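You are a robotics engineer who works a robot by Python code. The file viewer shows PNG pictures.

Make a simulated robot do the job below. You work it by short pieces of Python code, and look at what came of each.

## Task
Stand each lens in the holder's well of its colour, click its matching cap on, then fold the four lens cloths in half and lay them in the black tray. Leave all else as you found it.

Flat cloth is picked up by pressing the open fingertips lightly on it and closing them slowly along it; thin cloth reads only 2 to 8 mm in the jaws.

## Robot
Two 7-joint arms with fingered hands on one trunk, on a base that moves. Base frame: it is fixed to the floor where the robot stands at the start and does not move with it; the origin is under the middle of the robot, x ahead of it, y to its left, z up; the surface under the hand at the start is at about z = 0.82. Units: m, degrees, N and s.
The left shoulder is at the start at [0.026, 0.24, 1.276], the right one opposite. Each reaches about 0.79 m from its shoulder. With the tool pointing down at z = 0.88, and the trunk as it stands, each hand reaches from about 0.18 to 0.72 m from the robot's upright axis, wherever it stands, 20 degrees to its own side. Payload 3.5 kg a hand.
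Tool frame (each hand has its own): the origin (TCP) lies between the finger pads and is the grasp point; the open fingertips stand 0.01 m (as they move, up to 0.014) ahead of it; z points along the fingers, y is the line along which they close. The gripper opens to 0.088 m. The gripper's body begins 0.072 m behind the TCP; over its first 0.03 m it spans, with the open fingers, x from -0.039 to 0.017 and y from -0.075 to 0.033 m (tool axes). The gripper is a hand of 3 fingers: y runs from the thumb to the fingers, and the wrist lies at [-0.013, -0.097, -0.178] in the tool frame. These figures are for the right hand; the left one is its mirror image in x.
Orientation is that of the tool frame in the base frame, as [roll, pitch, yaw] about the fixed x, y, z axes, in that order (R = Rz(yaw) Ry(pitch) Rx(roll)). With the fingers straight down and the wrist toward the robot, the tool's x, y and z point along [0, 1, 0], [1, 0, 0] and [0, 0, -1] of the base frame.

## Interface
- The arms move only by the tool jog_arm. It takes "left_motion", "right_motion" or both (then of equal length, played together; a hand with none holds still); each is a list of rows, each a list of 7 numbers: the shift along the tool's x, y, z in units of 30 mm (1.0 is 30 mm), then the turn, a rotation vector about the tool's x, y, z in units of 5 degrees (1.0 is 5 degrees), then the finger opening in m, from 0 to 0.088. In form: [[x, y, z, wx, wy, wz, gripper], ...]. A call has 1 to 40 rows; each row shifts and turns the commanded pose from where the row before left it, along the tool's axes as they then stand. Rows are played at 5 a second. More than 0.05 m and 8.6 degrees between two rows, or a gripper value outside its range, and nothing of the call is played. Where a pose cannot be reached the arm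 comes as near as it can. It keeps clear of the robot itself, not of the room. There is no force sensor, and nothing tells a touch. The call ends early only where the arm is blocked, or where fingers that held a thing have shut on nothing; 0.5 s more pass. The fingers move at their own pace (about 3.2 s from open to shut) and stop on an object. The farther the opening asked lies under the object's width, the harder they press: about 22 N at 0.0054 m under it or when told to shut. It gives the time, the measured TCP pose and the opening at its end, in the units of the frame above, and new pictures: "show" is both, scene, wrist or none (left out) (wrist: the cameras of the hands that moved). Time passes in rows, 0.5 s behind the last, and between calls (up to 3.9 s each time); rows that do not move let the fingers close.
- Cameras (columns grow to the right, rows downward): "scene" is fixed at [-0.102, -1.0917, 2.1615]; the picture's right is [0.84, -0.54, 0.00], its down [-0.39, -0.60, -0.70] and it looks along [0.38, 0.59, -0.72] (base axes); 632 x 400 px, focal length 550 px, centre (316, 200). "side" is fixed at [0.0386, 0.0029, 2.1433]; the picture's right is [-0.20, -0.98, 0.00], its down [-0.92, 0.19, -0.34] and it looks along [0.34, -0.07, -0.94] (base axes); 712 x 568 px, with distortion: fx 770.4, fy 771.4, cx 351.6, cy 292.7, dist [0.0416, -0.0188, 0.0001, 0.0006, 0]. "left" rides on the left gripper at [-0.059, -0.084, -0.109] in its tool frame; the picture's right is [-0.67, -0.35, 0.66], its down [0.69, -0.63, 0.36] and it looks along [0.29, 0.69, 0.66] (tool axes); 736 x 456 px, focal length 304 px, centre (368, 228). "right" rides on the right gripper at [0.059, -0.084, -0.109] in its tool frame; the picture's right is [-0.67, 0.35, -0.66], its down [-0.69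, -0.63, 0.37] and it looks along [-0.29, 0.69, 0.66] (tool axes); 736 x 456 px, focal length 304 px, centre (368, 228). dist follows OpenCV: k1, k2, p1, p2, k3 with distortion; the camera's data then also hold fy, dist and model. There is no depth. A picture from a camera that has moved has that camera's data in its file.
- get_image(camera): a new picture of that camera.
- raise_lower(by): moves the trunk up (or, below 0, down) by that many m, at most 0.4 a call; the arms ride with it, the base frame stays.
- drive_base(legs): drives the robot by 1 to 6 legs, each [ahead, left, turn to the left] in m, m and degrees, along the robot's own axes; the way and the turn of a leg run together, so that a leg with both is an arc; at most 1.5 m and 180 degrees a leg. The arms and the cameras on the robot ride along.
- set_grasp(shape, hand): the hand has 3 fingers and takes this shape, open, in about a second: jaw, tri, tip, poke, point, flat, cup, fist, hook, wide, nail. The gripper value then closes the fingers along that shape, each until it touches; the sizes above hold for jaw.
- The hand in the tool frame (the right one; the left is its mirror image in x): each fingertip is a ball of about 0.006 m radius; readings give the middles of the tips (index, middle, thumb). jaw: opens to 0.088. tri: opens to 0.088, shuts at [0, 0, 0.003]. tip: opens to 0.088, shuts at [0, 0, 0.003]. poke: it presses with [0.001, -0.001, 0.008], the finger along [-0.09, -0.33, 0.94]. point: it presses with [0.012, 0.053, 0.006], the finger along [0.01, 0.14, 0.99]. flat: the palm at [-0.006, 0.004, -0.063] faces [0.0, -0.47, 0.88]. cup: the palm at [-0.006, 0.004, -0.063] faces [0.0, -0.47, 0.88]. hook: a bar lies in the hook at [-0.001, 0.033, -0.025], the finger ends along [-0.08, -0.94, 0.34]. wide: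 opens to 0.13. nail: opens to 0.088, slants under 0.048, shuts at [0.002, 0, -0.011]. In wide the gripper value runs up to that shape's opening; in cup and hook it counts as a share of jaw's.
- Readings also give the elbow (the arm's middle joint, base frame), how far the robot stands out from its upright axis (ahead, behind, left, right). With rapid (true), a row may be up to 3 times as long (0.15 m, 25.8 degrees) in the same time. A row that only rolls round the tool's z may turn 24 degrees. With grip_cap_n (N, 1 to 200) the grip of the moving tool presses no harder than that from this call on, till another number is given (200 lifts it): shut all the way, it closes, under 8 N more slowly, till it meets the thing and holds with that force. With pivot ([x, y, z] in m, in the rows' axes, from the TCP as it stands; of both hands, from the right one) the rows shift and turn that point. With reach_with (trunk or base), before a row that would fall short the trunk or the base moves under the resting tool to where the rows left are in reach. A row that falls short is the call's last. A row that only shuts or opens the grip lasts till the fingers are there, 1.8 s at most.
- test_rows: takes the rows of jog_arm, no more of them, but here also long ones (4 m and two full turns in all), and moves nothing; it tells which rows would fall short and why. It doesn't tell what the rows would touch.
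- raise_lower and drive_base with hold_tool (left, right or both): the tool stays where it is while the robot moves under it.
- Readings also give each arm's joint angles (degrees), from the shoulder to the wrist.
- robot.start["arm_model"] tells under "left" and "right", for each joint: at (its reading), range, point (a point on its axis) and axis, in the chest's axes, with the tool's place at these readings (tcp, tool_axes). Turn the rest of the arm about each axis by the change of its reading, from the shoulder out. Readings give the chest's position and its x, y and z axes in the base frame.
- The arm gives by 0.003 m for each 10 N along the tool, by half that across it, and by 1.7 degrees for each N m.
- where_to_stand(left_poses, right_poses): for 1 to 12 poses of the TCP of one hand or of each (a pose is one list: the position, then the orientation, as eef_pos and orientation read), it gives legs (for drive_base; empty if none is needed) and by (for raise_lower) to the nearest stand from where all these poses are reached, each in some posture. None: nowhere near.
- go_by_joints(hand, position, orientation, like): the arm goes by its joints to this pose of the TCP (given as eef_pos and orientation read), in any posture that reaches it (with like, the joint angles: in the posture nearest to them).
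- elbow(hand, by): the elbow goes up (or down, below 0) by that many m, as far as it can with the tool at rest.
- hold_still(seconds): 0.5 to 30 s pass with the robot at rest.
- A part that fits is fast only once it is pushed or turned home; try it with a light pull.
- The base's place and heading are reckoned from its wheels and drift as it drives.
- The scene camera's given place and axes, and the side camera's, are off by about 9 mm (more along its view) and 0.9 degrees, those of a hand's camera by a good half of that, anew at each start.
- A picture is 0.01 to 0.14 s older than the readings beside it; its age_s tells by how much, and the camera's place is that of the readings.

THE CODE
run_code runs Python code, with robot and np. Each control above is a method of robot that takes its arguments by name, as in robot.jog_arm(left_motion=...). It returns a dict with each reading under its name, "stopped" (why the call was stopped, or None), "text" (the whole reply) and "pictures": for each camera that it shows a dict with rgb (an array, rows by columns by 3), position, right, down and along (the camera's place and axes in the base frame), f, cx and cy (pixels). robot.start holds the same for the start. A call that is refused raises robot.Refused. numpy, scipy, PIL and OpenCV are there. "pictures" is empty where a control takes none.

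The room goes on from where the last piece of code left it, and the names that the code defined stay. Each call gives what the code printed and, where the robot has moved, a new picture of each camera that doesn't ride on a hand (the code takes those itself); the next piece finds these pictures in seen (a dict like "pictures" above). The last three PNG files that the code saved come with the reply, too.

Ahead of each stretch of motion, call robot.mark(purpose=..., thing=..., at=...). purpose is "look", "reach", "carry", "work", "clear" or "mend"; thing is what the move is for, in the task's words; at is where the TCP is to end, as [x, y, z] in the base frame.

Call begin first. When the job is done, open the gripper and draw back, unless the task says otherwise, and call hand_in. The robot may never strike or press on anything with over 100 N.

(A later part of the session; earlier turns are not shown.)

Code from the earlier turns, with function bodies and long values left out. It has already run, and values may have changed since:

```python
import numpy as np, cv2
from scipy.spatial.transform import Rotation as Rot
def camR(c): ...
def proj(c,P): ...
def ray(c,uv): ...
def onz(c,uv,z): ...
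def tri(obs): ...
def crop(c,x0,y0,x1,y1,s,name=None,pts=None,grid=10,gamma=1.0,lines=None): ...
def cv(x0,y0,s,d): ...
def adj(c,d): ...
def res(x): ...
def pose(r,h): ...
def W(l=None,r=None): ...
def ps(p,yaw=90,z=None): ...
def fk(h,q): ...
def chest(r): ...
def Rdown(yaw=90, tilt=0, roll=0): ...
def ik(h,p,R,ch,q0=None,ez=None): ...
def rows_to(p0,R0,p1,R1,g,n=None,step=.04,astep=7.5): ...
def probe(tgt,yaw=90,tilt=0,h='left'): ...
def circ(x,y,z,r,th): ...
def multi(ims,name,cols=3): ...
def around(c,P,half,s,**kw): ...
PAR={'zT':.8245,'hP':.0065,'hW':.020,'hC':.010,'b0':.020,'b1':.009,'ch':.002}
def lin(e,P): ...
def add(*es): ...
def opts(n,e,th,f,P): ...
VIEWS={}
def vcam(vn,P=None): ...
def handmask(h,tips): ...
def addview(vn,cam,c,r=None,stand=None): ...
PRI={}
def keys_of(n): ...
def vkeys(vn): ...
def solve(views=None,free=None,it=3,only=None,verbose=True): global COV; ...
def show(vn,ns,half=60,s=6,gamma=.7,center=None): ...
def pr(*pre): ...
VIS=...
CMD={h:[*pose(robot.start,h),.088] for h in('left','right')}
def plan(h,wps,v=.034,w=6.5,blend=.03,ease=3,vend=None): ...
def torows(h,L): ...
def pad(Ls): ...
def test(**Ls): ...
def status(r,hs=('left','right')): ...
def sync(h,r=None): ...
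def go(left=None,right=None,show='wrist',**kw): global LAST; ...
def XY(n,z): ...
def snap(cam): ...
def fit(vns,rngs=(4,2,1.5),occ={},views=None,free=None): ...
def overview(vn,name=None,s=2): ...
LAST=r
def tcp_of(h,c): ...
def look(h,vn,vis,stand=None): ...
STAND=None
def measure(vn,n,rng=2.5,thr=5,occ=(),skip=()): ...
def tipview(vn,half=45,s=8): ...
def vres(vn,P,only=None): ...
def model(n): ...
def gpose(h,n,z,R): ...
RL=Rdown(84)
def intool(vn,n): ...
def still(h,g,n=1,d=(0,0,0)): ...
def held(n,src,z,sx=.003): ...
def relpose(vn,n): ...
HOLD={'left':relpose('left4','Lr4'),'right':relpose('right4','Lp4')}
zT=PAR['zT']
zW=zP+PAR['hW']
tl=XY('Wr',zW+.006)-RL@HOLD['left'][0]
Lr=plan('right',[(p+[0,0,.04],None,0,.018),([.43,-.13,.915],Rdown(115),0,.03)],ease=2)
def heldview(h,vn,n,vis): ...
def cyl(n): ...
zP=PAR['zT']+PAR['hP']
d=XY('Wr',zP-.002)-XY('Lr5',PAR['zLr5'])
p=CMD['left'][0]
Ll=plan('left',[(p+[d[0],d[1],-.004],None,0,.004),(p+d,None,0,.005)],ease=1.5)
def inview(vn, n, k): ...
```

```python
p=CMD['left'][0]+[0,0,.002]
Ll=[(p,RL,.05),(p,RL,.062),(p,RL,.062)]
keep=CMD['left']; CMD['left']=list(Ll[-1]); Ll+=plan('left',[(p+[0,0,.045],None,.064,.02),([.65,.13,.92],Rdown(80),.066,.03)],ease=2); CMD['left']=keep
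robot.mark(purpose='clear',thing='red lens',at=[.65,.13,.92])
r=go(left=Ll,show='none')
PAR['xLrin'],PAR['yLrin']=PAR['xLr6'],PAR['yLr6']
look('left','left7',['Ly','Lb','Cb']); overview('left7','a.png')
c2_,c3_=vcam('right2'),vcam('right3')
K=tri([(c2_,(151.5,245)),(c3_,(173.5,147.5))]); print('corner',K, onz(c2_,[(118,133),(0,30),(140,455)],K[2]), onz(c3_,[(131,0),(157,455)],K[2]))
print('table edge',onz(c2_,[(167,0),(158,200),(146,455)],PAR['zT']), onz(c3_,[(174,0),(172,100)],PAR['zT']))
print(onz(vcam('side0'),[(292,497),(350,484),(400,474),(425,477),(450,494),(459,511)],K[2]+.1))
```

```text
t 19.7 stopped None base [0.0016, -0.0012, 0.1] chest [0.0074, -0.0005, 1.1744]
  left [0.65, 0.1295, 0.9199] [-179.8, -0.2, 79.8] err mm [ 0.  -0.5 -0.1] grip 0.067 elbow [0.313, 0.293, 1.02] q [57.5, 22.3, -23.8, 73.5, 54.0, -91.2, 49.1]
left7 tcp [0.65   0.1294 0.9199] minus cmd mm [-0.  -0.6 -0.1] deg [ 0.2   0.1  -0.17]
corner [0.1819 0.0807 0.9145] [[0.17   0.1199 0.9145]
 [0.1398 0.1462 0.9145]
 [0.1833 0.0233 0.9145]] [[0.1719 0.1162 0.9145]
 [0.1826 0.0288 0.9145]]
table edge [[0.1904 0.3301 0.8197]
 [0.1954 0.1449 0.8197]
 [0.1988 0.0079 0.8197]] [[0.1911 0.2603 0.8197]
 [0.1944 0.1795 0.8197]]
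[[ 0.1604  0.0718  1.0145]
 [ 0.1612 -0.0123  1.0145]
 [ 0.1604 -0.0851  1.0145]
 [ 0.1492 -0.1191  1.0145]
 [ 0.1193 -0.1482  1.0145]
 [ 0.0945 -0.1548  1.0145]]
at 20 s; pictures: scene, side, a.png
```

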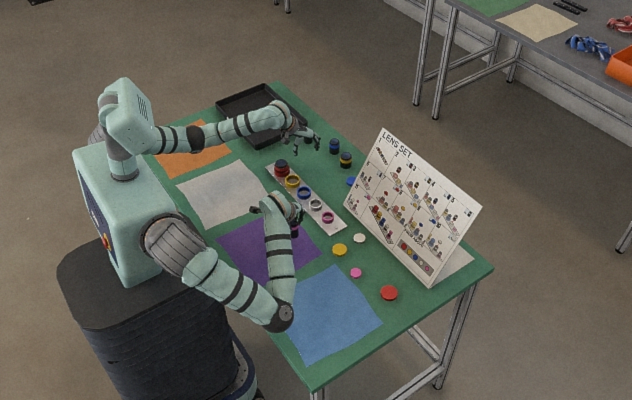

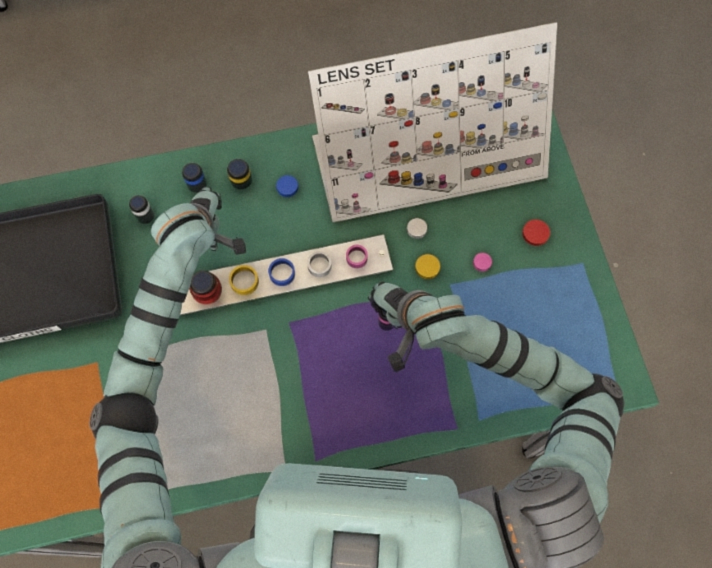

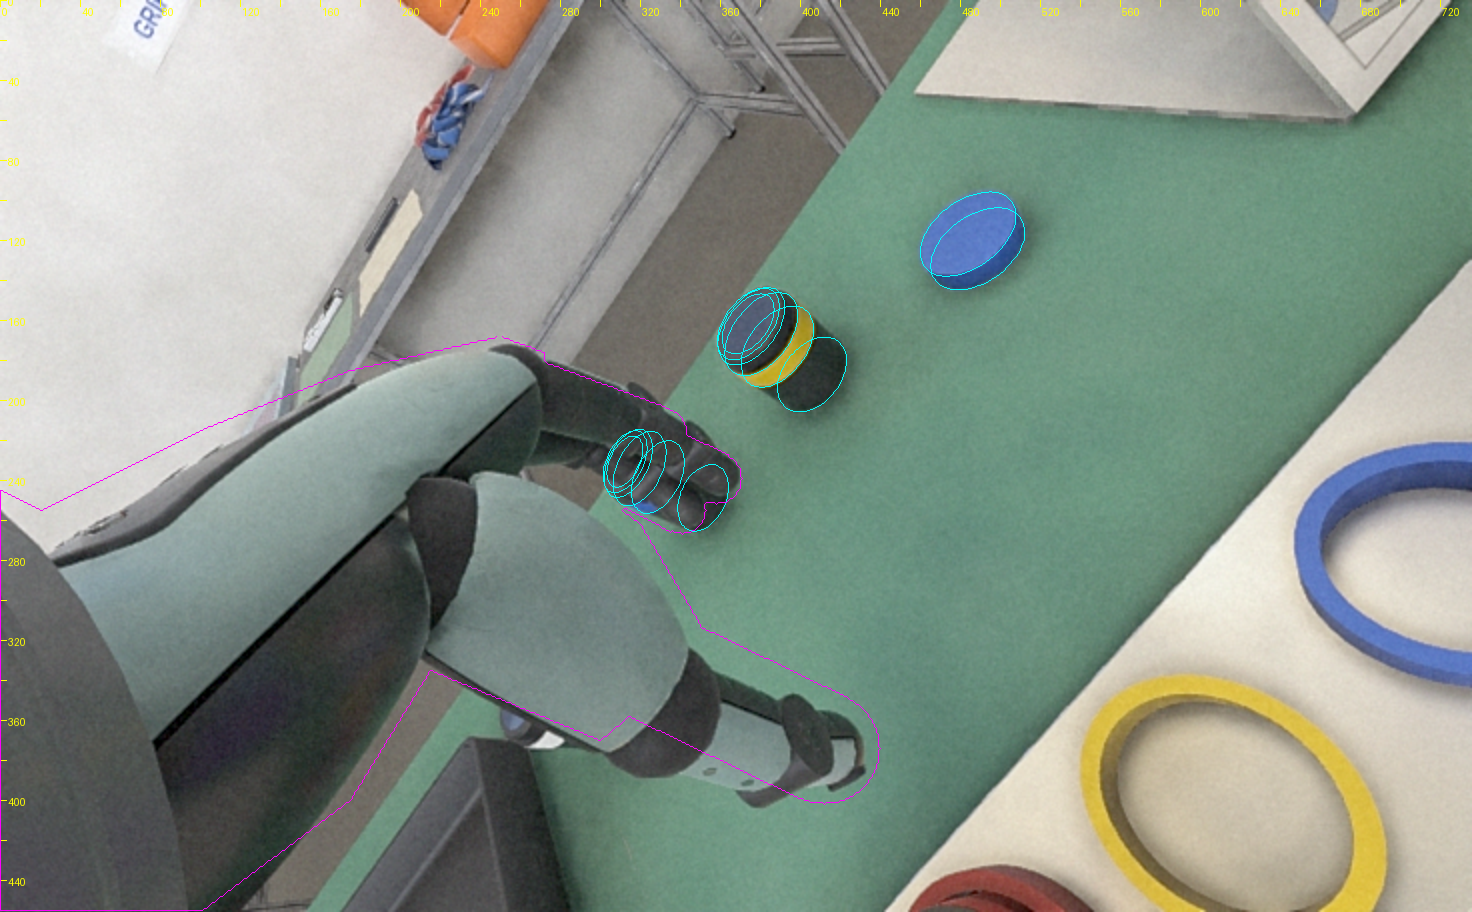

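```python
fit(['left7'],rngs=(2,1.5)); pr('zT','xLy','yLy','xLb','yLb','xLw','yLw','xCb','yCb')
def chest_at(dx,dy,yaw):
    cp,cR=chest(LAST); Rz=Rot.from_euler('z',yaw,degrees=True).as_matrix(); b=np.array([*LAST['robot x, y, heading'][:2],0])
    return Rz@(cp-b)+b+[dx,dy,0],Rz@cR
zT=PAR['zT']
for turn in (-30,-35):
    ch=chest_at(-.0245,.008,turn)
    for n,z,yaw in (('Ly',.037,80),('Ly',.09,80),('Lb',.041,84),('Lw',.045,90),('Cb',.011,74),('Wy',.045,80),('Wb',.049,84),('Ww',.053,80)):
        q,e,el=ik('left',XY(n,zT+z),Rdown(yaw),ch,LAST['left_joint angles']); print(turn,n,q.round(0),round(e,2),el)
```

```text
median px {'side0': 0.12, 'scene0': 0.15, 'left0': 0.16, 'right0': 0.14, 'left1': 0.15, 'right1': 0.11, 'left2': 0.18, 'right2': 0.18, 'side2': 0.19, 'scene2': 0.32, 'left3': 0.14, 'right3': 0.25, 'left4': 0.16, 'right4': 0.29, 'left5': 0.15, 'right5': 0.16, 'left6': 0.16, 'left7': 0.17}
{'zT': ((819.8), (0.5)), 'xLy': ((784.3), (0.8)), 'yLy': ((76.1), (0.5)), 'xLb': ((793.4), (0.9)), 'yLb': ((161.1), (0.5)), 'xCb': ((749.1), (0.8)), 'yCb': ((-7.9), (0.4)), 'xLw': ((746.0), (1.1)), 'yLw': ((265.8), (0.8))}
-30 Ly [ 53.  42. -16.  44.  52. -65.  36.] 0.0 [0.4223 0.2064 1.0486]
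-30 Ly [ 54.  44. -12.  51.  55. -76.  39.] 0.0 [0.4267 0.2151 1.0604]
-30 Lb [ 49.  48. -11.  44.  56. -64.  30.] 0.0 [0.418  0.2456 1.0527]
-30 Lw [ 28.  54.   4.  64.  59. -73.  37.] 0.0 [0.3668 0.3295 1.0239]
-30 Cb [ 53.  35. -20.  49.  48. -65.  40.] 0.0 [0.4123 0.1764 1.0277]
-30 Wy [  13.   34.    5.  114.   51. -105.   63.] 0.0 [0.2799 0.3041 0.9277]
-30 Wb [  22.   27.   -3.  110.   44. -113.   74.] 0.0 [0.3012 0.2424 0.9196]
-30 Ww [  31.   24.  -10.  104.   43. -113.   76.] 0.0 [0.3247 0.2003 0.93  ]
-35 Ly [ 44.  47. -10.  53.  54. -69.  39.] 0.0 [0.4265 0.2178 1.0351]
-35 Ly [ 46.  50.  -6.  59.  57. -79.  42.] 0.0 [0.432  0.2235 1.048 ]
-35 Lb [ 39.  53.  -4.  52.  58. -67.  34.] 0.0 [0.4201 0.2557 1.0415]
-35 Lw [ 19.  55.  15.  68.  59. -75.  36.] 0.0 [0.3671 0.3269 1.0152]
-35 Cb [ 45.  41. -15.  58.  49. -69.  44.] 0.0 [0.4183 0.1872 1.0142]
-35 Wy [   7.   32.   13.  118.   52. -106.   61.] 0.0 [0.2758 0.2933 0.9194]
-35 Wb [  17.   26.    4.  115.   45. -115.   72.] 0.0 [0.2991 0.2343 0.9111]
-35 Ww [  25.   25.   -4.  108.   43. -115.   76.] 0.0 [0.3249 0.1945 0.9202]
at 20 s; pictures: none, as the robot has not moved
```

```python
robot.mark(purpose='reach',thing='yellow lens',at=XY('Ly',zT+.038).round(3).tolist())
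r=robot.drive_base(legs=[[-0.026,0,-30]],hold_tool='left'); LAST=r
status(r); sync('left'); sync('right')
def newstand(name):
    global STAND
    prev=STAND; STAND=name
    for i in range(3):
        PAR[f'S{name}{i}']=PAR[f'S{prev}{i}'] if prev else 0.; PRI[f'S{name}{i}']=(PAR[f'S{name}{i}'],.02 if i<2 else .03)
newstand('A')
look('left','left8',['Ly','Cb','Wb','Wy']); overview('left8','a.png')
```

```text
t 24.6 stopped None base [-0.0262, 0.004, -30.4] chest [-0.0181, 0.0048, 1.1743]
  left [0.6513, 0.1283, 0.9187] [-179.8, -0.2, 79.3] err mm [ 1.3 -1.7 -1.3] grip 0.067 elbow [0.346, 0.327, 0.999] q [23.5, 50.5, 2.6, 99.8, 64.4, -99.0, 60.5]
  right [0.2829, -0.3202, 0.9141] [180.0, 0.0, 85.0] err mm [-147.1 -190.2   -0.9] grip 0.0211 elbow [-0.047, -0.443, 0.968] q [32.8, 38.9, -29.2, 128.6, 68.4, -107.6, 66.6]
left8 tcp [0.6514 0.1282 0.9186] minus cmd mm [ 0.1 -0.1 -0.1] deg [-0.06 -0.04  0.03]
at 25 s; pictures: scene, side, a.png
```

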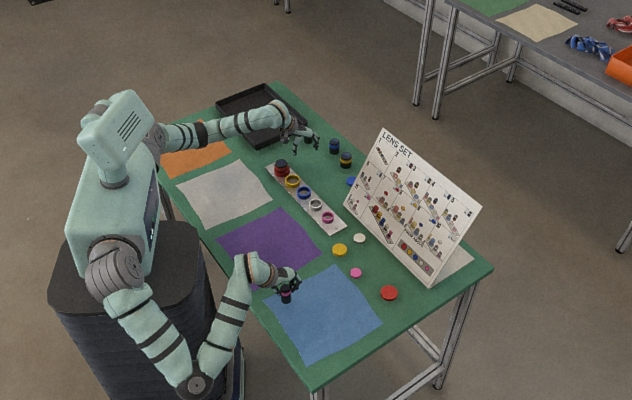

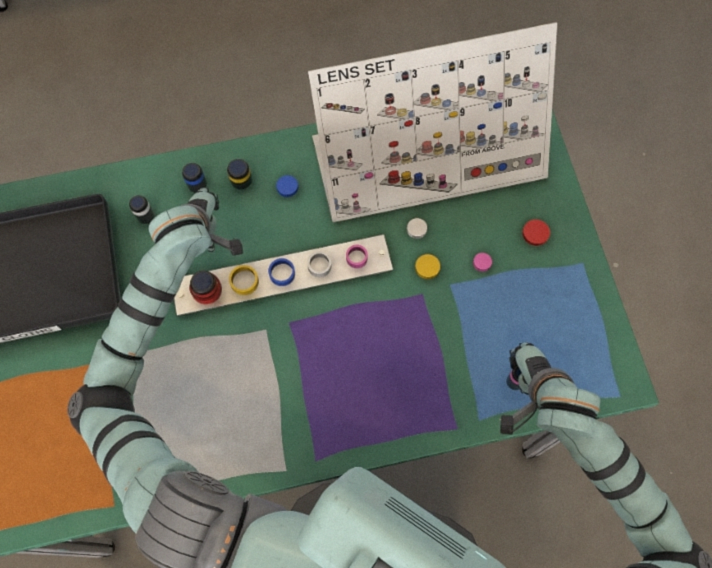

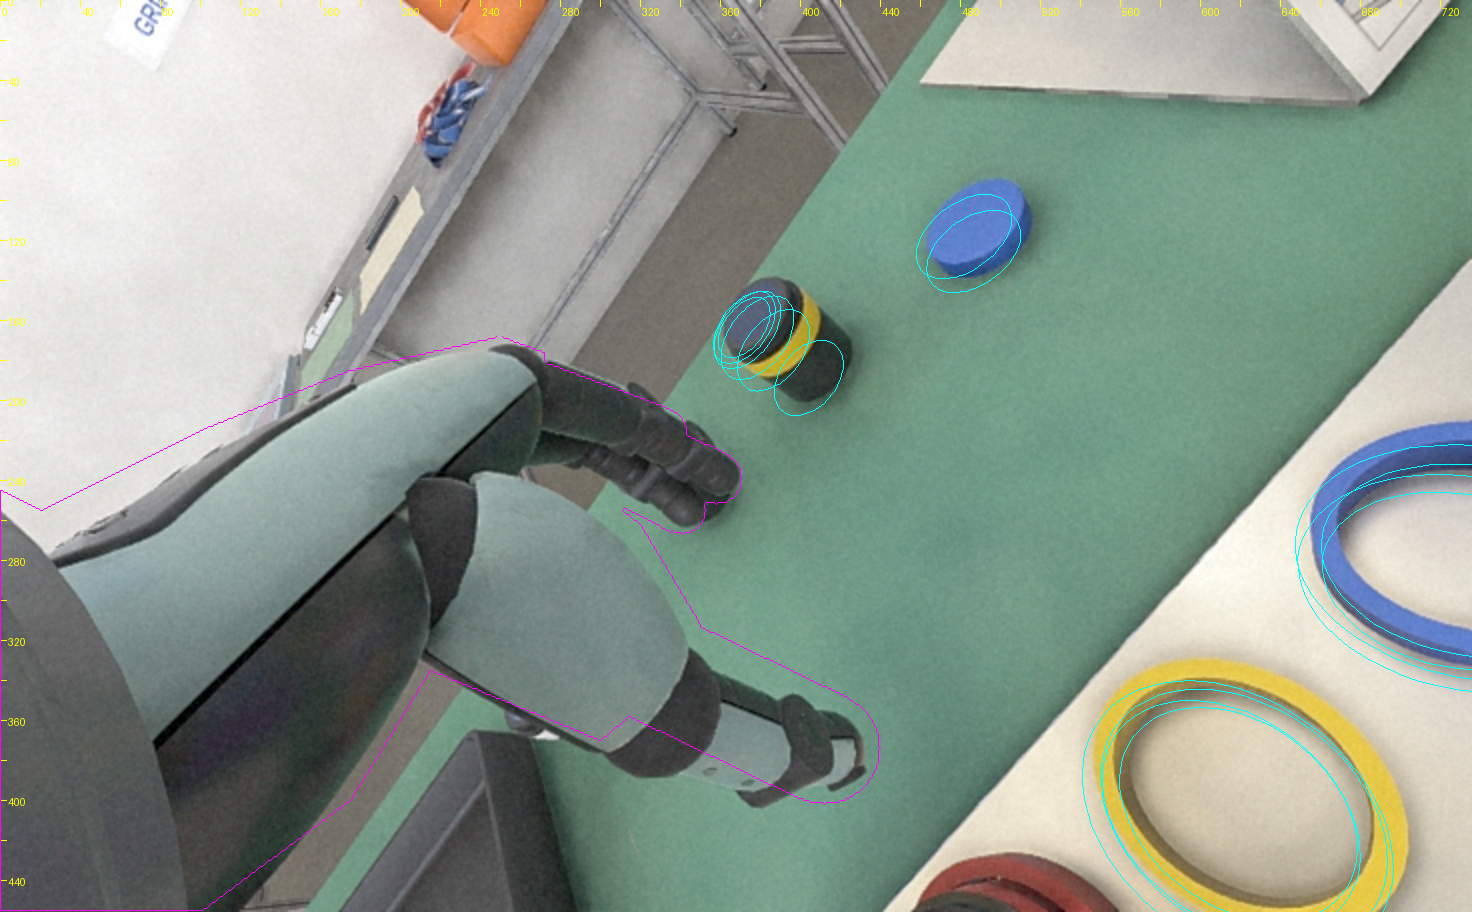

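```python
PAR['SA1']=.006
def regfit(vn,rngs=(7,5,3,2,1.5),occ={}):
    for rng in rngs:
        for n in VIS[vn]: measure(vn,n,rng,occ=occ.get(n,()))
        solve(views=[vn],free=[f'S{STAND}{i}' for i in range(3)],it=2,verbose=False)
regfit('left8'); solve(it=1); pr('SA','Eleft8')
def odo(P):
    if STAND is None: return np.array(P,float)
    o=np.array([.56,0,0]); Rs=Rot.from_rotvec([0,0,PAR[f'S{STAND}2']]).as_matrix()
    return Rs.T@(np.array(P,float)-o-[PAR[f'S{STAND}0'],PAR[f'S{STAND}1'],0])+o
def wld(P):
    if STAND is None: return np.array(P,float)
    o=np.array([.56,0,0]); Rs=Rot.from_rotvec([0,0,PAR[f'S{STAND}2']]).as_matrix()
    return Rs@(np.array(P,float)-o)+o+[PAR[f'S{STAND}0'],PAR[f'S{STAND}1'],0]
def gpose(h,n,z,R): return odo(XY(n,z))-R@np.array([.0018 if h=='left' else -.0018,0,0])
overview('left8','a.png')
zT=PAR['zT']; RL=Rdown(80); g=gpose('left','Ly',zT+.038,RL)
Ll=plan('left',[(g+[0,0,.05],RL,.062,.03),(g+[0,0,.028],RL,.06,.012)],ease=2)
print(g,test(left=Ll))
```

```text
median px {'side0': 0.12, 'scene0': 0.15, 'left0': 0.16, 'right0': 0.14, 'left1': 0.15, 'right1': 0.11, 'left2': 0.18, 'right2': 0.18, 'side2': 0.19, 'scene2': 0.32, 'left3': 0.14, 'right3': 0.25, 'left4': 0.16, 'right4': 0.29, 'left5': 0.15, 'right5': 0.16, 'left6': 0.16, 'left7': 0.17, 'left8': 0.16}
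{'SA0': ((-0.4), (0.6)), 'SA1': ((5.6), (0.6)), 'SA2': ((9.6), (1.2)), 'Eleft80': ((-0.0), (0.5)), 'Eleft81': ((0.0), (0.5)), 'Eleft82': ((0.0), (0.2)), 'Eleft83': ((0.6), (0.8)), 'Eleft84': ((-0.8), (0.7)), 'Eleft85': ((0.0), (1.0))}
[0.7849 0.0667 0.8578] ([9], ['every row is in reach'])
at 25 s; pictures: scene, side, a.png
```

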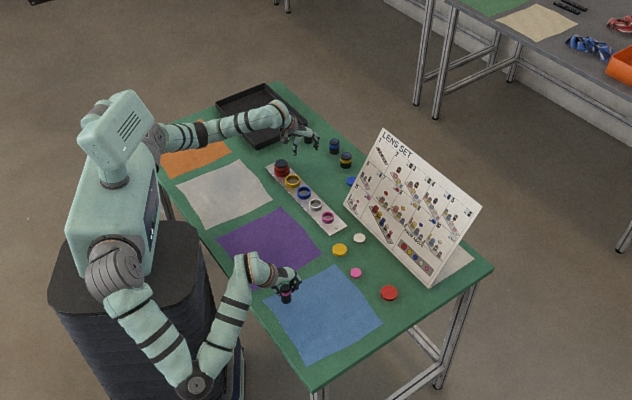

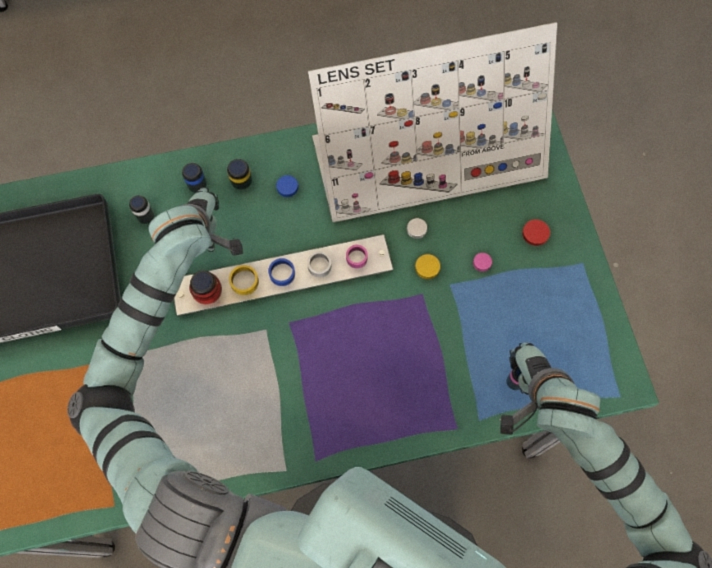

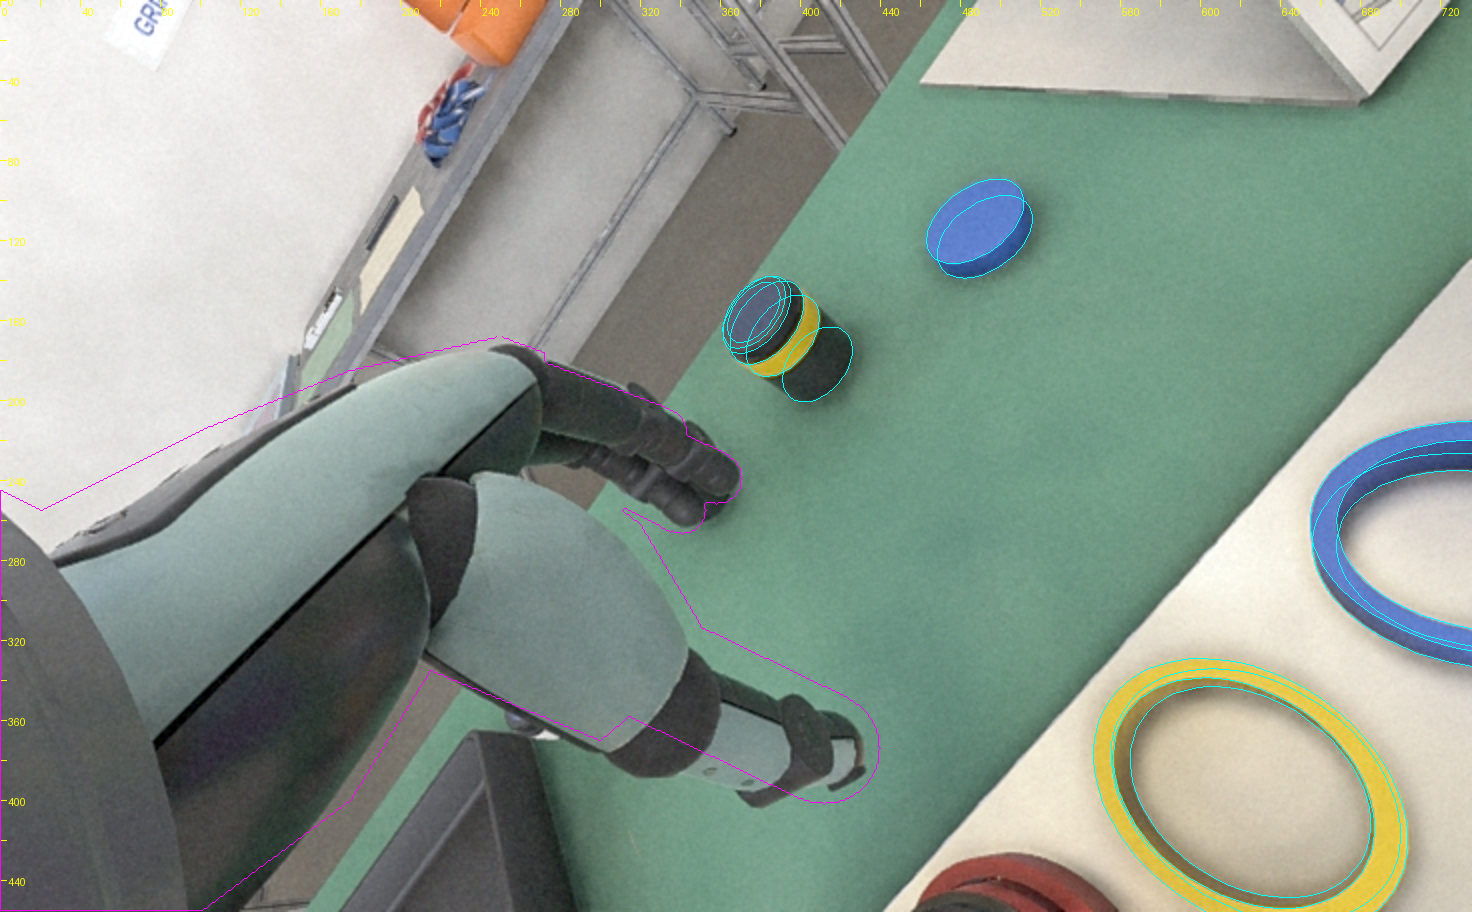

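```python
robot.mark(purpose='reach',thing='yellow lens',at=g.round(4).tolist())
r=go(left=Ll,show='none')
look('left','left9',['Ly'])
def locfit(vn,ns=(),rngs=(3,2,1.5),occ={}):
    """refit only this view's pose error and the named objects' places"""
    for rng in rngs:
        for n in VIS[vn]: measure(vn,n,rng,occ=occ.get(n,()))
        solve(views=[vn],free=[a+n for n in ns for a in 'xyzab' if a+n in PAR]+[f'E{vn}{i}' for i in range(6)],it=2,verbose=(rng==rngs[-1]))
    print('E',np.array([PAR[f'E{vn}{i}'] for i in range(6)]).round(4)*1000)
locfit('left9'); print(intool('left9','Ly')); overview('left9','a.png')
```

```text
t 27.3 stopped None base [-0.0262, 0.004, -30.4] chest [-0.0181, 0.0038, 1.1743]
  left [0.7845, 0.066, 0.8863] [-179.8, 0.1, 79.8] err mm [-0.4 -0.7  0.5] grip 0.0622 elbow [0.421, 0.201, 1.051] q [53.7, 41.1, -9.4, 48.4, 50.5, -73.0, 37.0]
left9 tcp [0.7845 0.0661 0.886 ] minus cmd mm [-0.4 -0.6  0.2] deg [-0.07  0.13 -0.2 ]
median px {'left9': 0.19}
E [ 1.5 -0.1 -0.4  0.1 -0.5 -0. ]
(array([ 0.0023, -0.0011,  0.0658]), array([0.7837, 0.0685, 0.8203]))
at 27 s; pictures: scene, side, a.png
```

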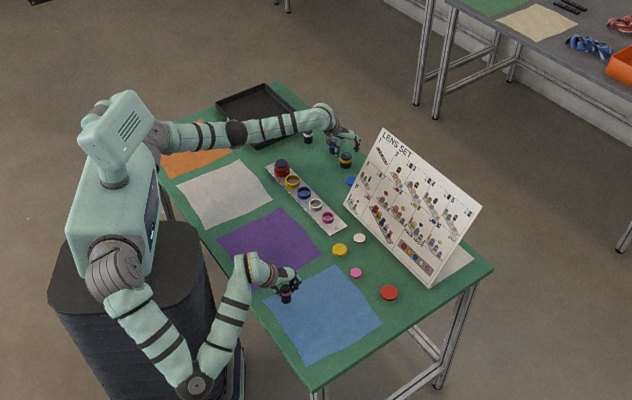

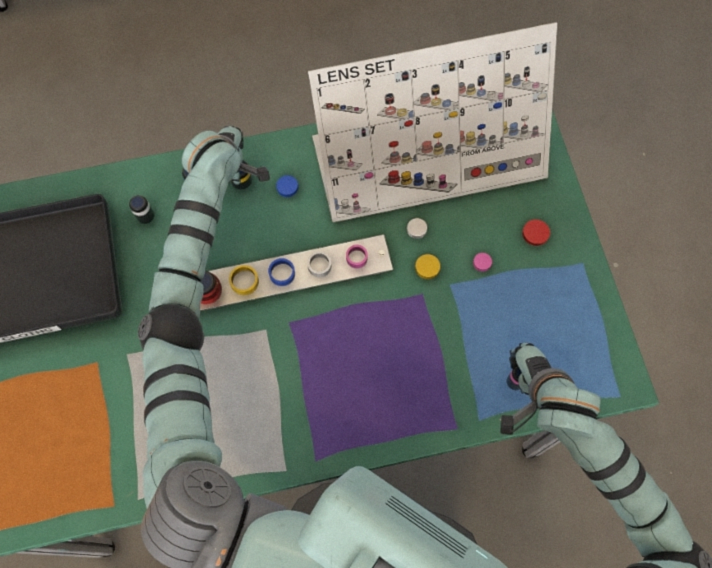

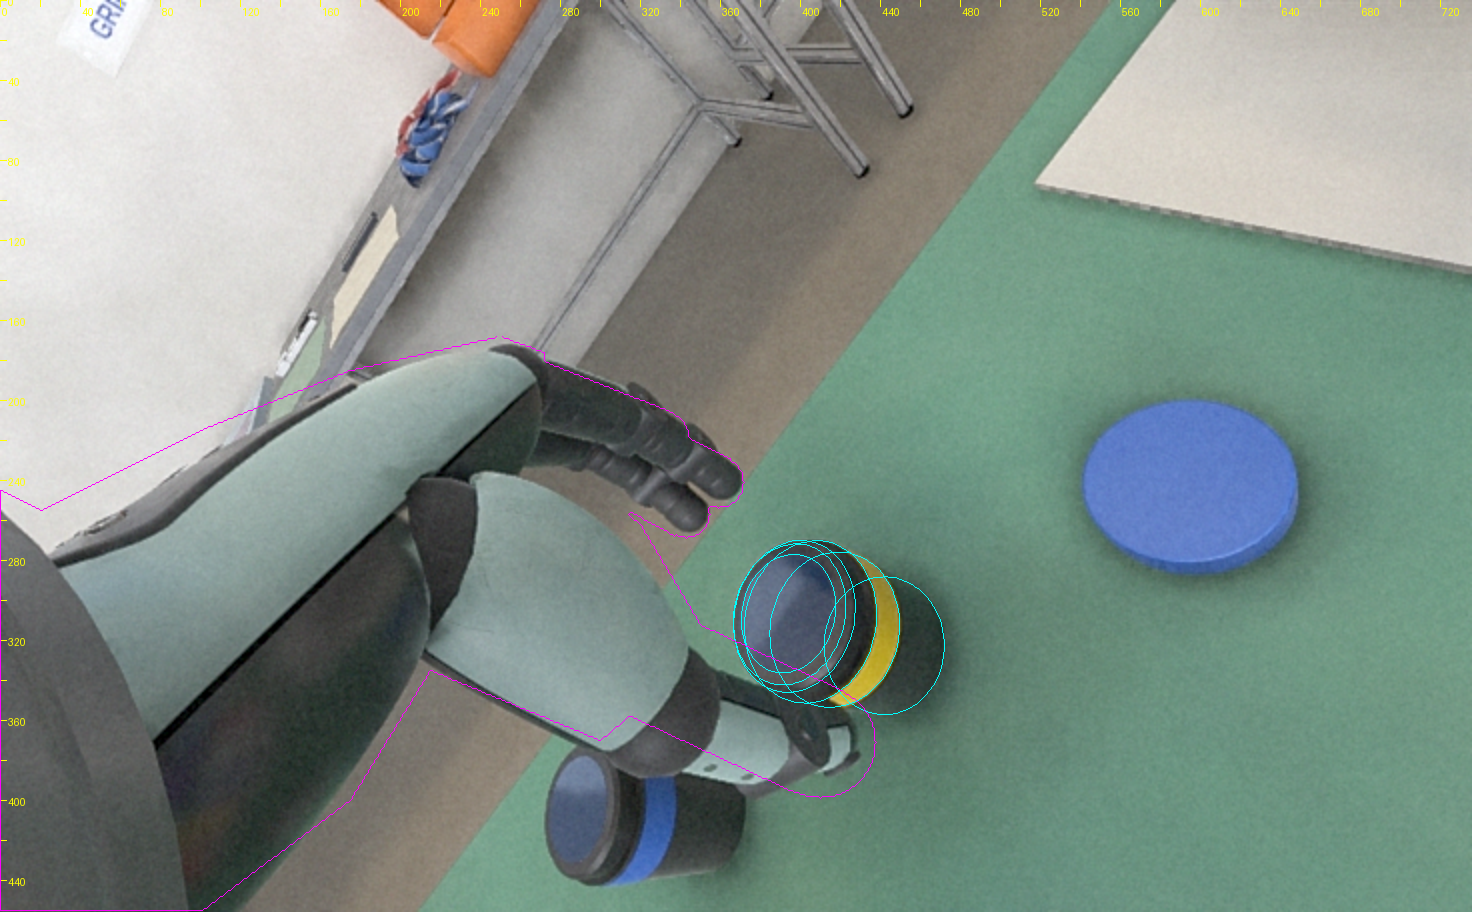

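```python
def chain(h,*parts):
    """parts: lists of poses, or (waypoints, kwargs) planned from where the part before ends"""
    keep=CMD[h]; L=[]
    for pt in parts:
        if isinstance(pt,tuple): pt=plan(h,pt[0],**pt[1])
        elif callable(pt): pt=pt()
        L+=pt; CMD[h]=list(L[-1])
    CMD[h]=keep; return L
def grasp(h,vn,n,zg,pre,thing,**kw):
    t=intool(vn,n)[0]; v=VIEWS[vn]; p,R,_=CMD[h]
    d=v['R']@(t-[.0018 if h=='left' else -.0018,0,zg]); g=p+d
    L=chain(h,([(p+[d[0],d[1],d[2]*.3],None,None,.008),(g,None,pre,.01)],dict(ease=1.5)),[(g,R,0.)]*2)
    robot.mark(purpose='reach',thing=thing,at=g.round(4).tolist())
    return go(**{h:L},show='none',**kw)
def seat(h,vn,n,src,vis):
    look(h,vn,vis); held(n,XY(src,0),PAR['zT']); PRI['z'+n]=(PAR['zT'],.0003); VIS[vn].append(n)
    v=VIEWS[vn]; P=wld(v['p']+v['R']@[.0018 if h=='left' else -.0018,0,0]); PAR['x'+n],PAR['y'+n]=P[:2]
    locfit(vn,[n],rngs=(4,3,2,1.5)); HOLD[h]=relpose(vn,n); print('held',HOLD[h],'tilt',np.degrees([PAR['a'+n],PAR['b'+n]]).round(1))
VIS['left9']=['Ly','Cb','Lb']; fit(['left9'],rngs=(3,1.5),views=None); print(intool('left9','Ly'))
r=grasp('left','left9','Ly',.038,.053,'yellow lens')
seat('left','left10','Ly10','Ly',['Cb'])
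show('left10',['Ly10'],80,6).save('a.png')
```

```text
median px {'side0': 0.12, 'scene0': 0.15, 'left0': 0.16, 'right0': 0.13, 'left1': 0.15, 'right1': 0.12, 'left2': 0.18, 'right2': 0.18, 'side2': 0.19, 'scene2': 0.31, 'left3': 0.15, 'right3': 0.25, 'left4': 0.18, 'right4': 0.29, 'left5': 0.15, 'right5': 0.16, 'left6': 0.16, 'left7': 0.17, 'left8': 0.13, 'left9': 0.21}
(array([ 0.0024, -0.0009,  0.0661]), array([0.7839, 0.0685, 0.8199]))
t 30.4 stopped None base [-0.0262, 0.004, -30.4] chest [-0.0181, 0.0038, 1.1743]
  left [0.7832, 0.0668, 0.8582] [-179.8, 0.1, 79.8] err mm [-0.9 -0.6  0.5] grip 0.034 elbow [0.418, 0.198, 1.043] q [52.8, 39.8, -10.2, 45.2, 48.8, -67.9, 35.0]
left10 tcp [0.7832 0.0669 0.8581] minus cmd mm [-0.9 -0.5  0.4] deg [-0.09  0.14 -0.18]
median px {'left10': 0.18}
E [-0.4  0.2 -0.5 -0.1 -0.1 -0.2]
held (array([ 0.0019, -0.0006,  0.0376]), array([ 0.0184,  0.0016, -0.9998])) tilt [-1.1  0.4]
at 30 s; pictures: scene, side, a.png
```

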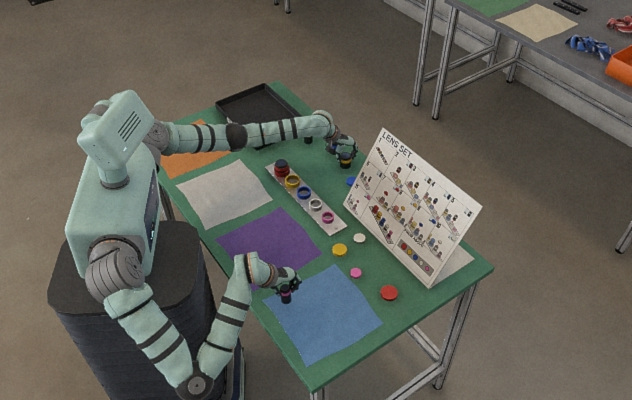

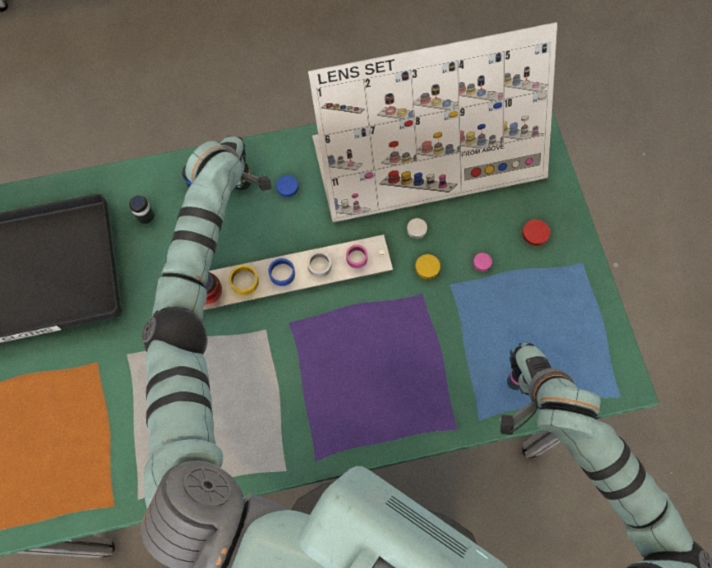

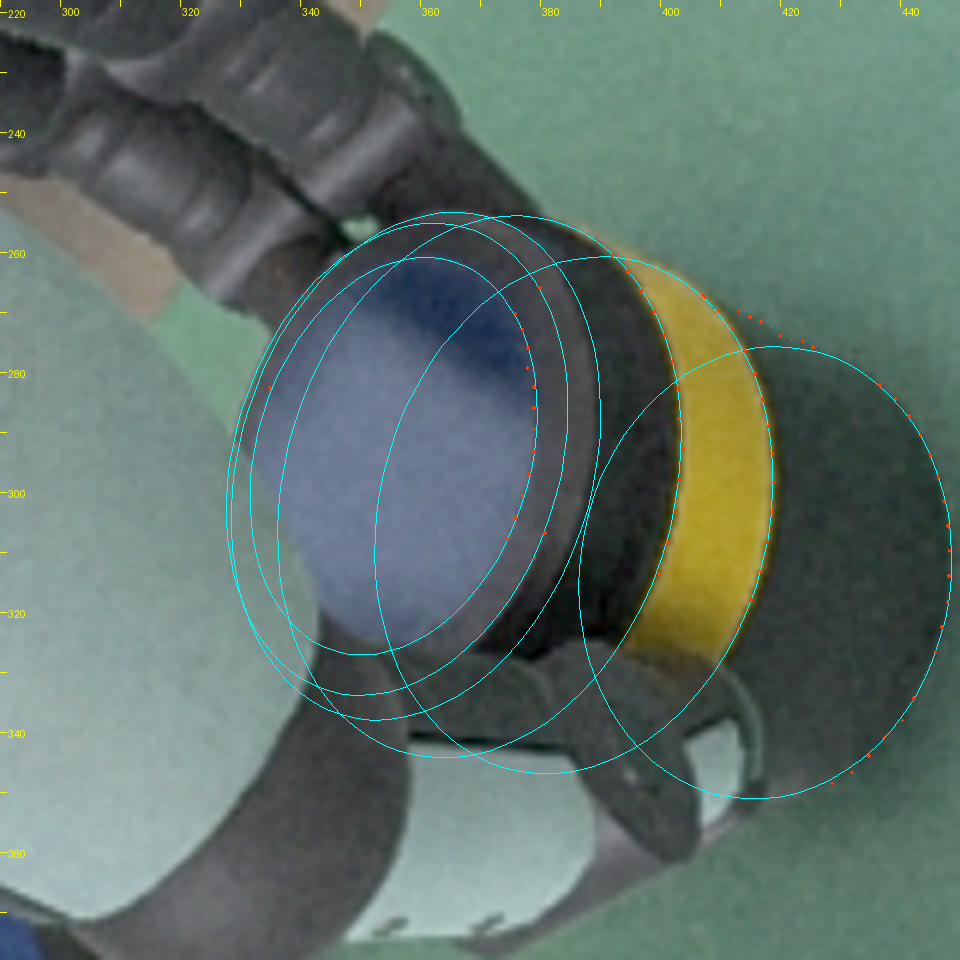

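```python
def carry(h,k,thing,R=None,lift=.045,via=()):
    zW=PAR['zT']+PAR['hP']+PAR['hW']; p,R0,_=CMD[h]; R=R0 if R is None else R
    t=odo(XY('W'+k,zW+.006))-R@HOLD[h][0]
    up=[([p[0],p[1],t[2]+.008],None,0,.018)] if lift else []
    L=plan(h,up+list(via)+[(t+[0,0,.014],R,0,.03),(t,None,0,.008)],ease=2)
    print(test(**{h:L})); robot.mark(purpose='carry',thing=thing,at=t.round(4).tolist())
    return go(**{h:L},show='none')
def heldview(h,vn,n,vis,sz=.0005):
    v=look(h,vn,vis); P=wld(v['p']+v['R']@HOLD[h][0]); ax=v['R']@HOLD[h][1]
    held(n,P,P[2]); PAR['a'+n]=-ax[1]; PAR['b'+n]=ax[0]; VIS[vn].append(n); PRI['z'+n]=(P[2],sz)
r=carry('left','y','yellow lens')
heldview('left','left11','Ly11',['Wy','Wb','Ww','Cb'])
locfit('left11',['Ly11'],occ={'Wy':[cyl('Ly11')]})
print(relpose('left11','Ly11'),'offset mm',(XY('Wy',0)-XY('Ly11',0))*1000,np.degrees([PAR['aLy11'],PAR['bLy11']]))
show('left11',['Wy','Ly11'],85,6).save('a.png')
```

```text
([13], ['every row is in reach'])
t 33.3 stopped None base [-0.0262, 0.004, -30.4] chest [-0.0187, 0.0043, 1.1743]
  left [0.5717, 0.0935, 0.8905] [-179.9, 0.1, 79.8] err mm [-1.4 -0.8  1.2] grip 0.0303 elbow [0.307, 0.329, 0.961] q [15.3, 44.1, -0.3, 116.4, 59.2, -106.9, 73.5]
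left11 tcp [0.5716 0.0937 0.8904] minus cmd mm [-1.4 -0.6  1.1] deg [-0.11  0.12 -0.16]
median px {'left11': 0.17}
E [ 0.1 -0.4  0.2  0.4 -1.2  1.4]
(array([ 0.0022, -0.0008,  0.0376]), array([ 0.0228, -0.0067, -0.9997])) offset mm [1.5397 0.7999 0.    ] [-1.4429 -0.1102]
at 33 s; pictures: scene, side, a.png
```

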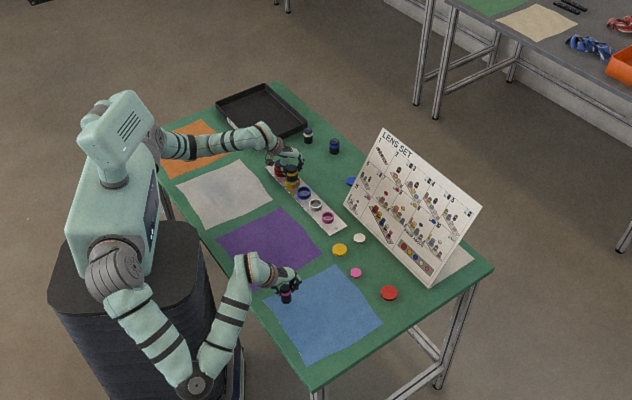

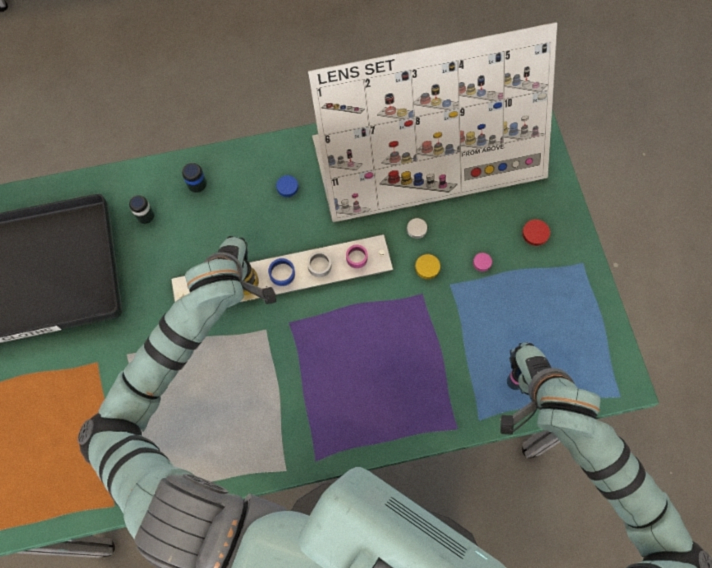

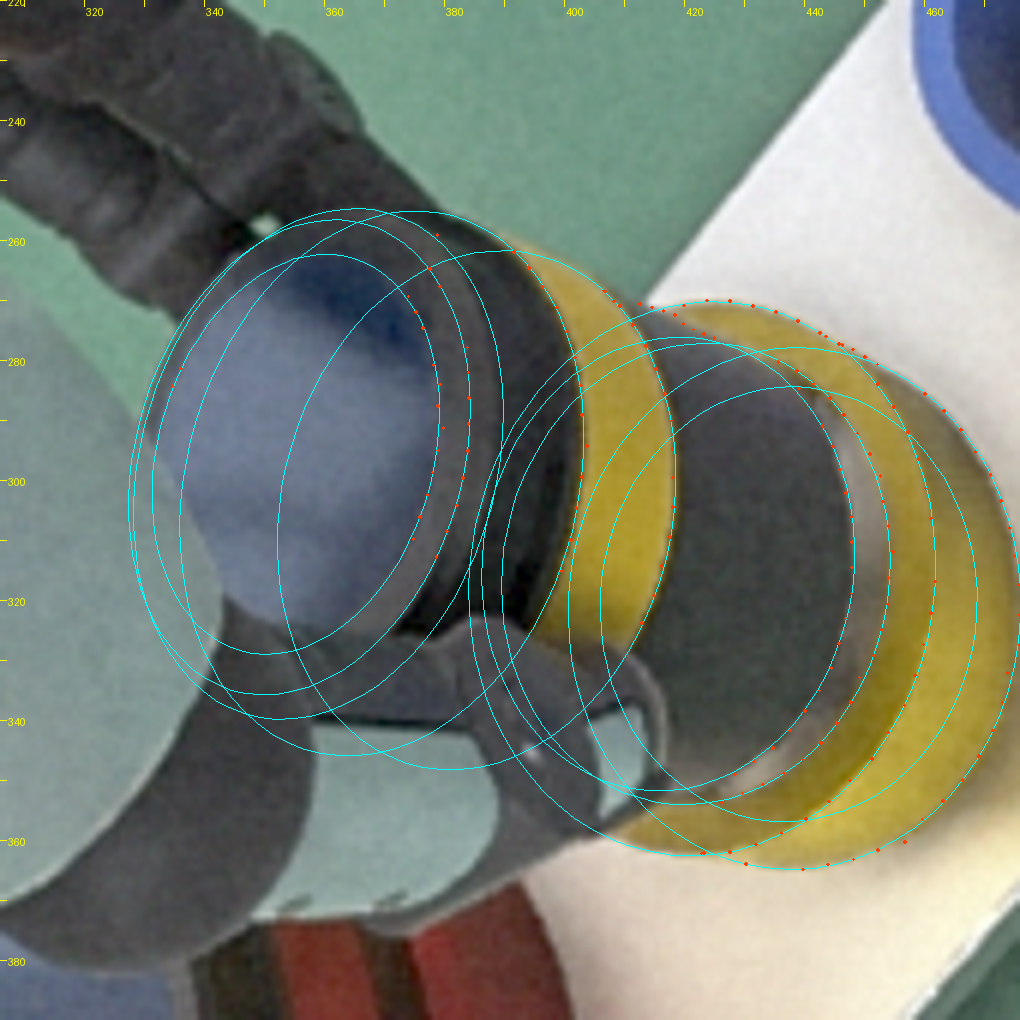

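```python
def insert(h,vn,n,k,thing,press=.0015):
    zP=PAR['zT']+PAR['hP']; p,R,_=CMD[h]
    d=odo(XY('W'+k,zP-press))-odo(XY(n,PAR['z'+n])); b=relpose(vn,n)[0]
    Rc=Rot.from_rotvec([-.7*PAR['a'+n],-.7*PAR['b'+n],0]).as_matrix(); R2=Rc@R
    p2=p+R@b-R2@b
    L=plan(h,[(p2+[d[0],d[1],-.002],R2,0,.002),(p2+d,None,0,.005)],ease=1.5)
    robot.mark(purpose='carry',thing=thing,at=(p2+d).round(4).tolist())
    return go(**{h:L},show='none')
r=insert('left','left11','Ly11','y','yellow lens')
heldview('left','left12','Ly12',['Wy','Wb','Ww','Cb'],sz=.001); inview('left12','Ly12','y')
show('left12',['Wy','Ly12'],85,5).save('a.png')
```

```text
t 35.1 stopped None base [-0.0262, 0.004, -30.4] chest [-0.0197, 0.0043, 1.1744]
  left [0.5733, 0.0937, 0.8655] [-179.8, -1.3, 79.9] err mm [-1.4 -0.7  3. ] grip 0.0307 elbow [0.3, 0.327, 0.956] q [14.3, 43.0, -2.7, 113.7, 54.0, -102.4, 71.2]
left12 tcp [0.5733 0.0937 0.8654] minus cmd mm [-1.4 -0.7  2.9] deg [ 0.25 -0.16 -0.14]
above floor mm 0.6 off [0.4 0.6 0. ] tilt deg [-0.1 -0.5] in tool [ 0.0023 -0.0003  0.0374]
at 35 s; pictures: scene, side, a.png
```

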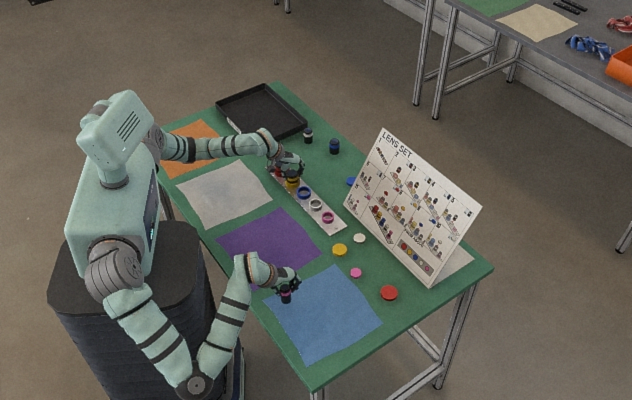

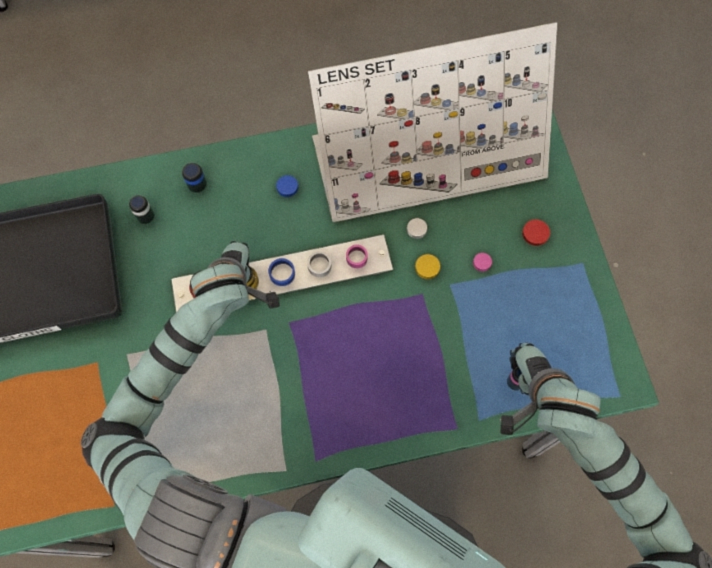

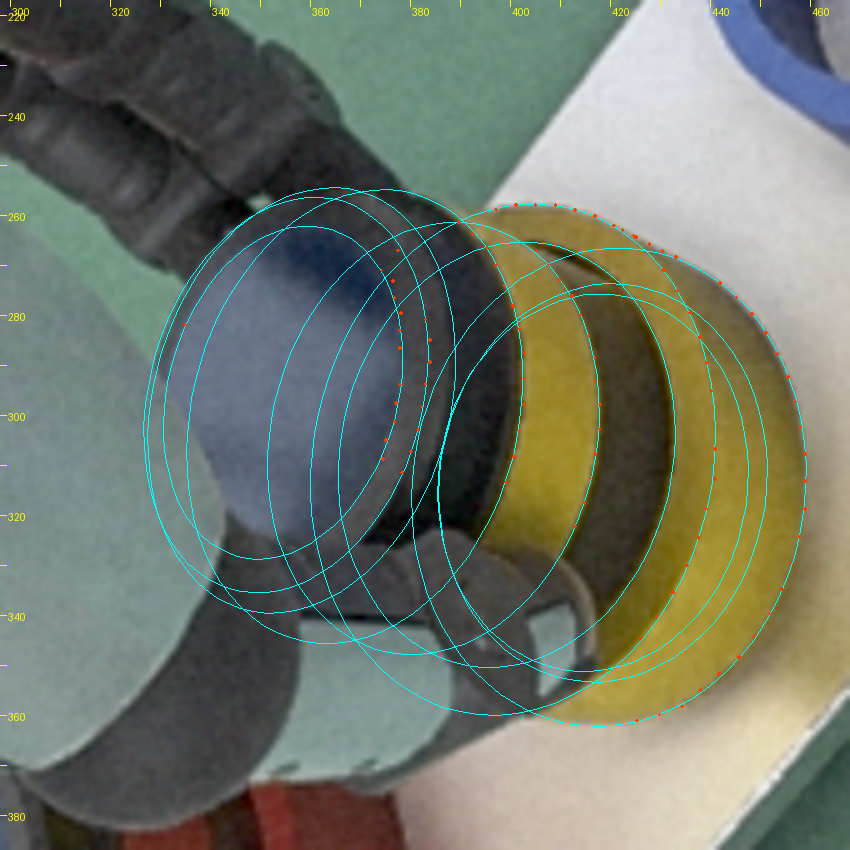

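```python
CMD['left'][0]=CMD['left'][0]+[-.001,-.0006,.0006]
def release(h,g,up=.002):
    p,R,_=CMD[h]; return [(p+[0,0,up],R,g)]*2
zT=PAR['zT']; RL=Rdown(84); g=gpose('left','Lb',zT+.042,RL); p=CMD['left'][0]
L=chain('left',release('left',.058),([(p+[0,0,.042],None,.058,.018),(g+[0,0,.047],RL,.057,.032),(g+[0,0,.028],RL,.056,.012)],dict(ease=2)))
print(test(left=L))
robot.mark(purpose='reach',thing='blue lens',at=g.round(4).tolist())
r=go(left=L,show='none')
look('left','left13',['Lb','Cb']); locfit('left13'); print(intool('left13','Lb')); overview('left13','a.png')
```

```text
([15], ['every row is in reach'])
t 38.4 stopped None base [-0.0262, 0.004, -30.4] chest [-0.0181, 0.0042, 1.1743]
  left [0.7948, 0.1519, 0.8898] [-179.9, 0.0, 84.0] err mm [ 0.5  0.3 -0.1] grip 0.0585 elbow [0.417, 0.239, 1.053] q [49.4, 46.8, -3.5, 47.6, 53.1, -72.3, 32.1]
left13 tcp [0.7948 0.152  0.8897] minus cmd mm [ 0.5  0.4 -0.2] deg [0.02 0.01 0.03]
median px {'left13': 0.28}
E [ 0.1  0.1  0.6 -0.4  0.5 -2.3]
(array([ 0.0013, -0.0004,  0.0705]), array([0.7945, 0.1533, 0.8192]))
at 38 s; pictures: scene, side, a.png
```

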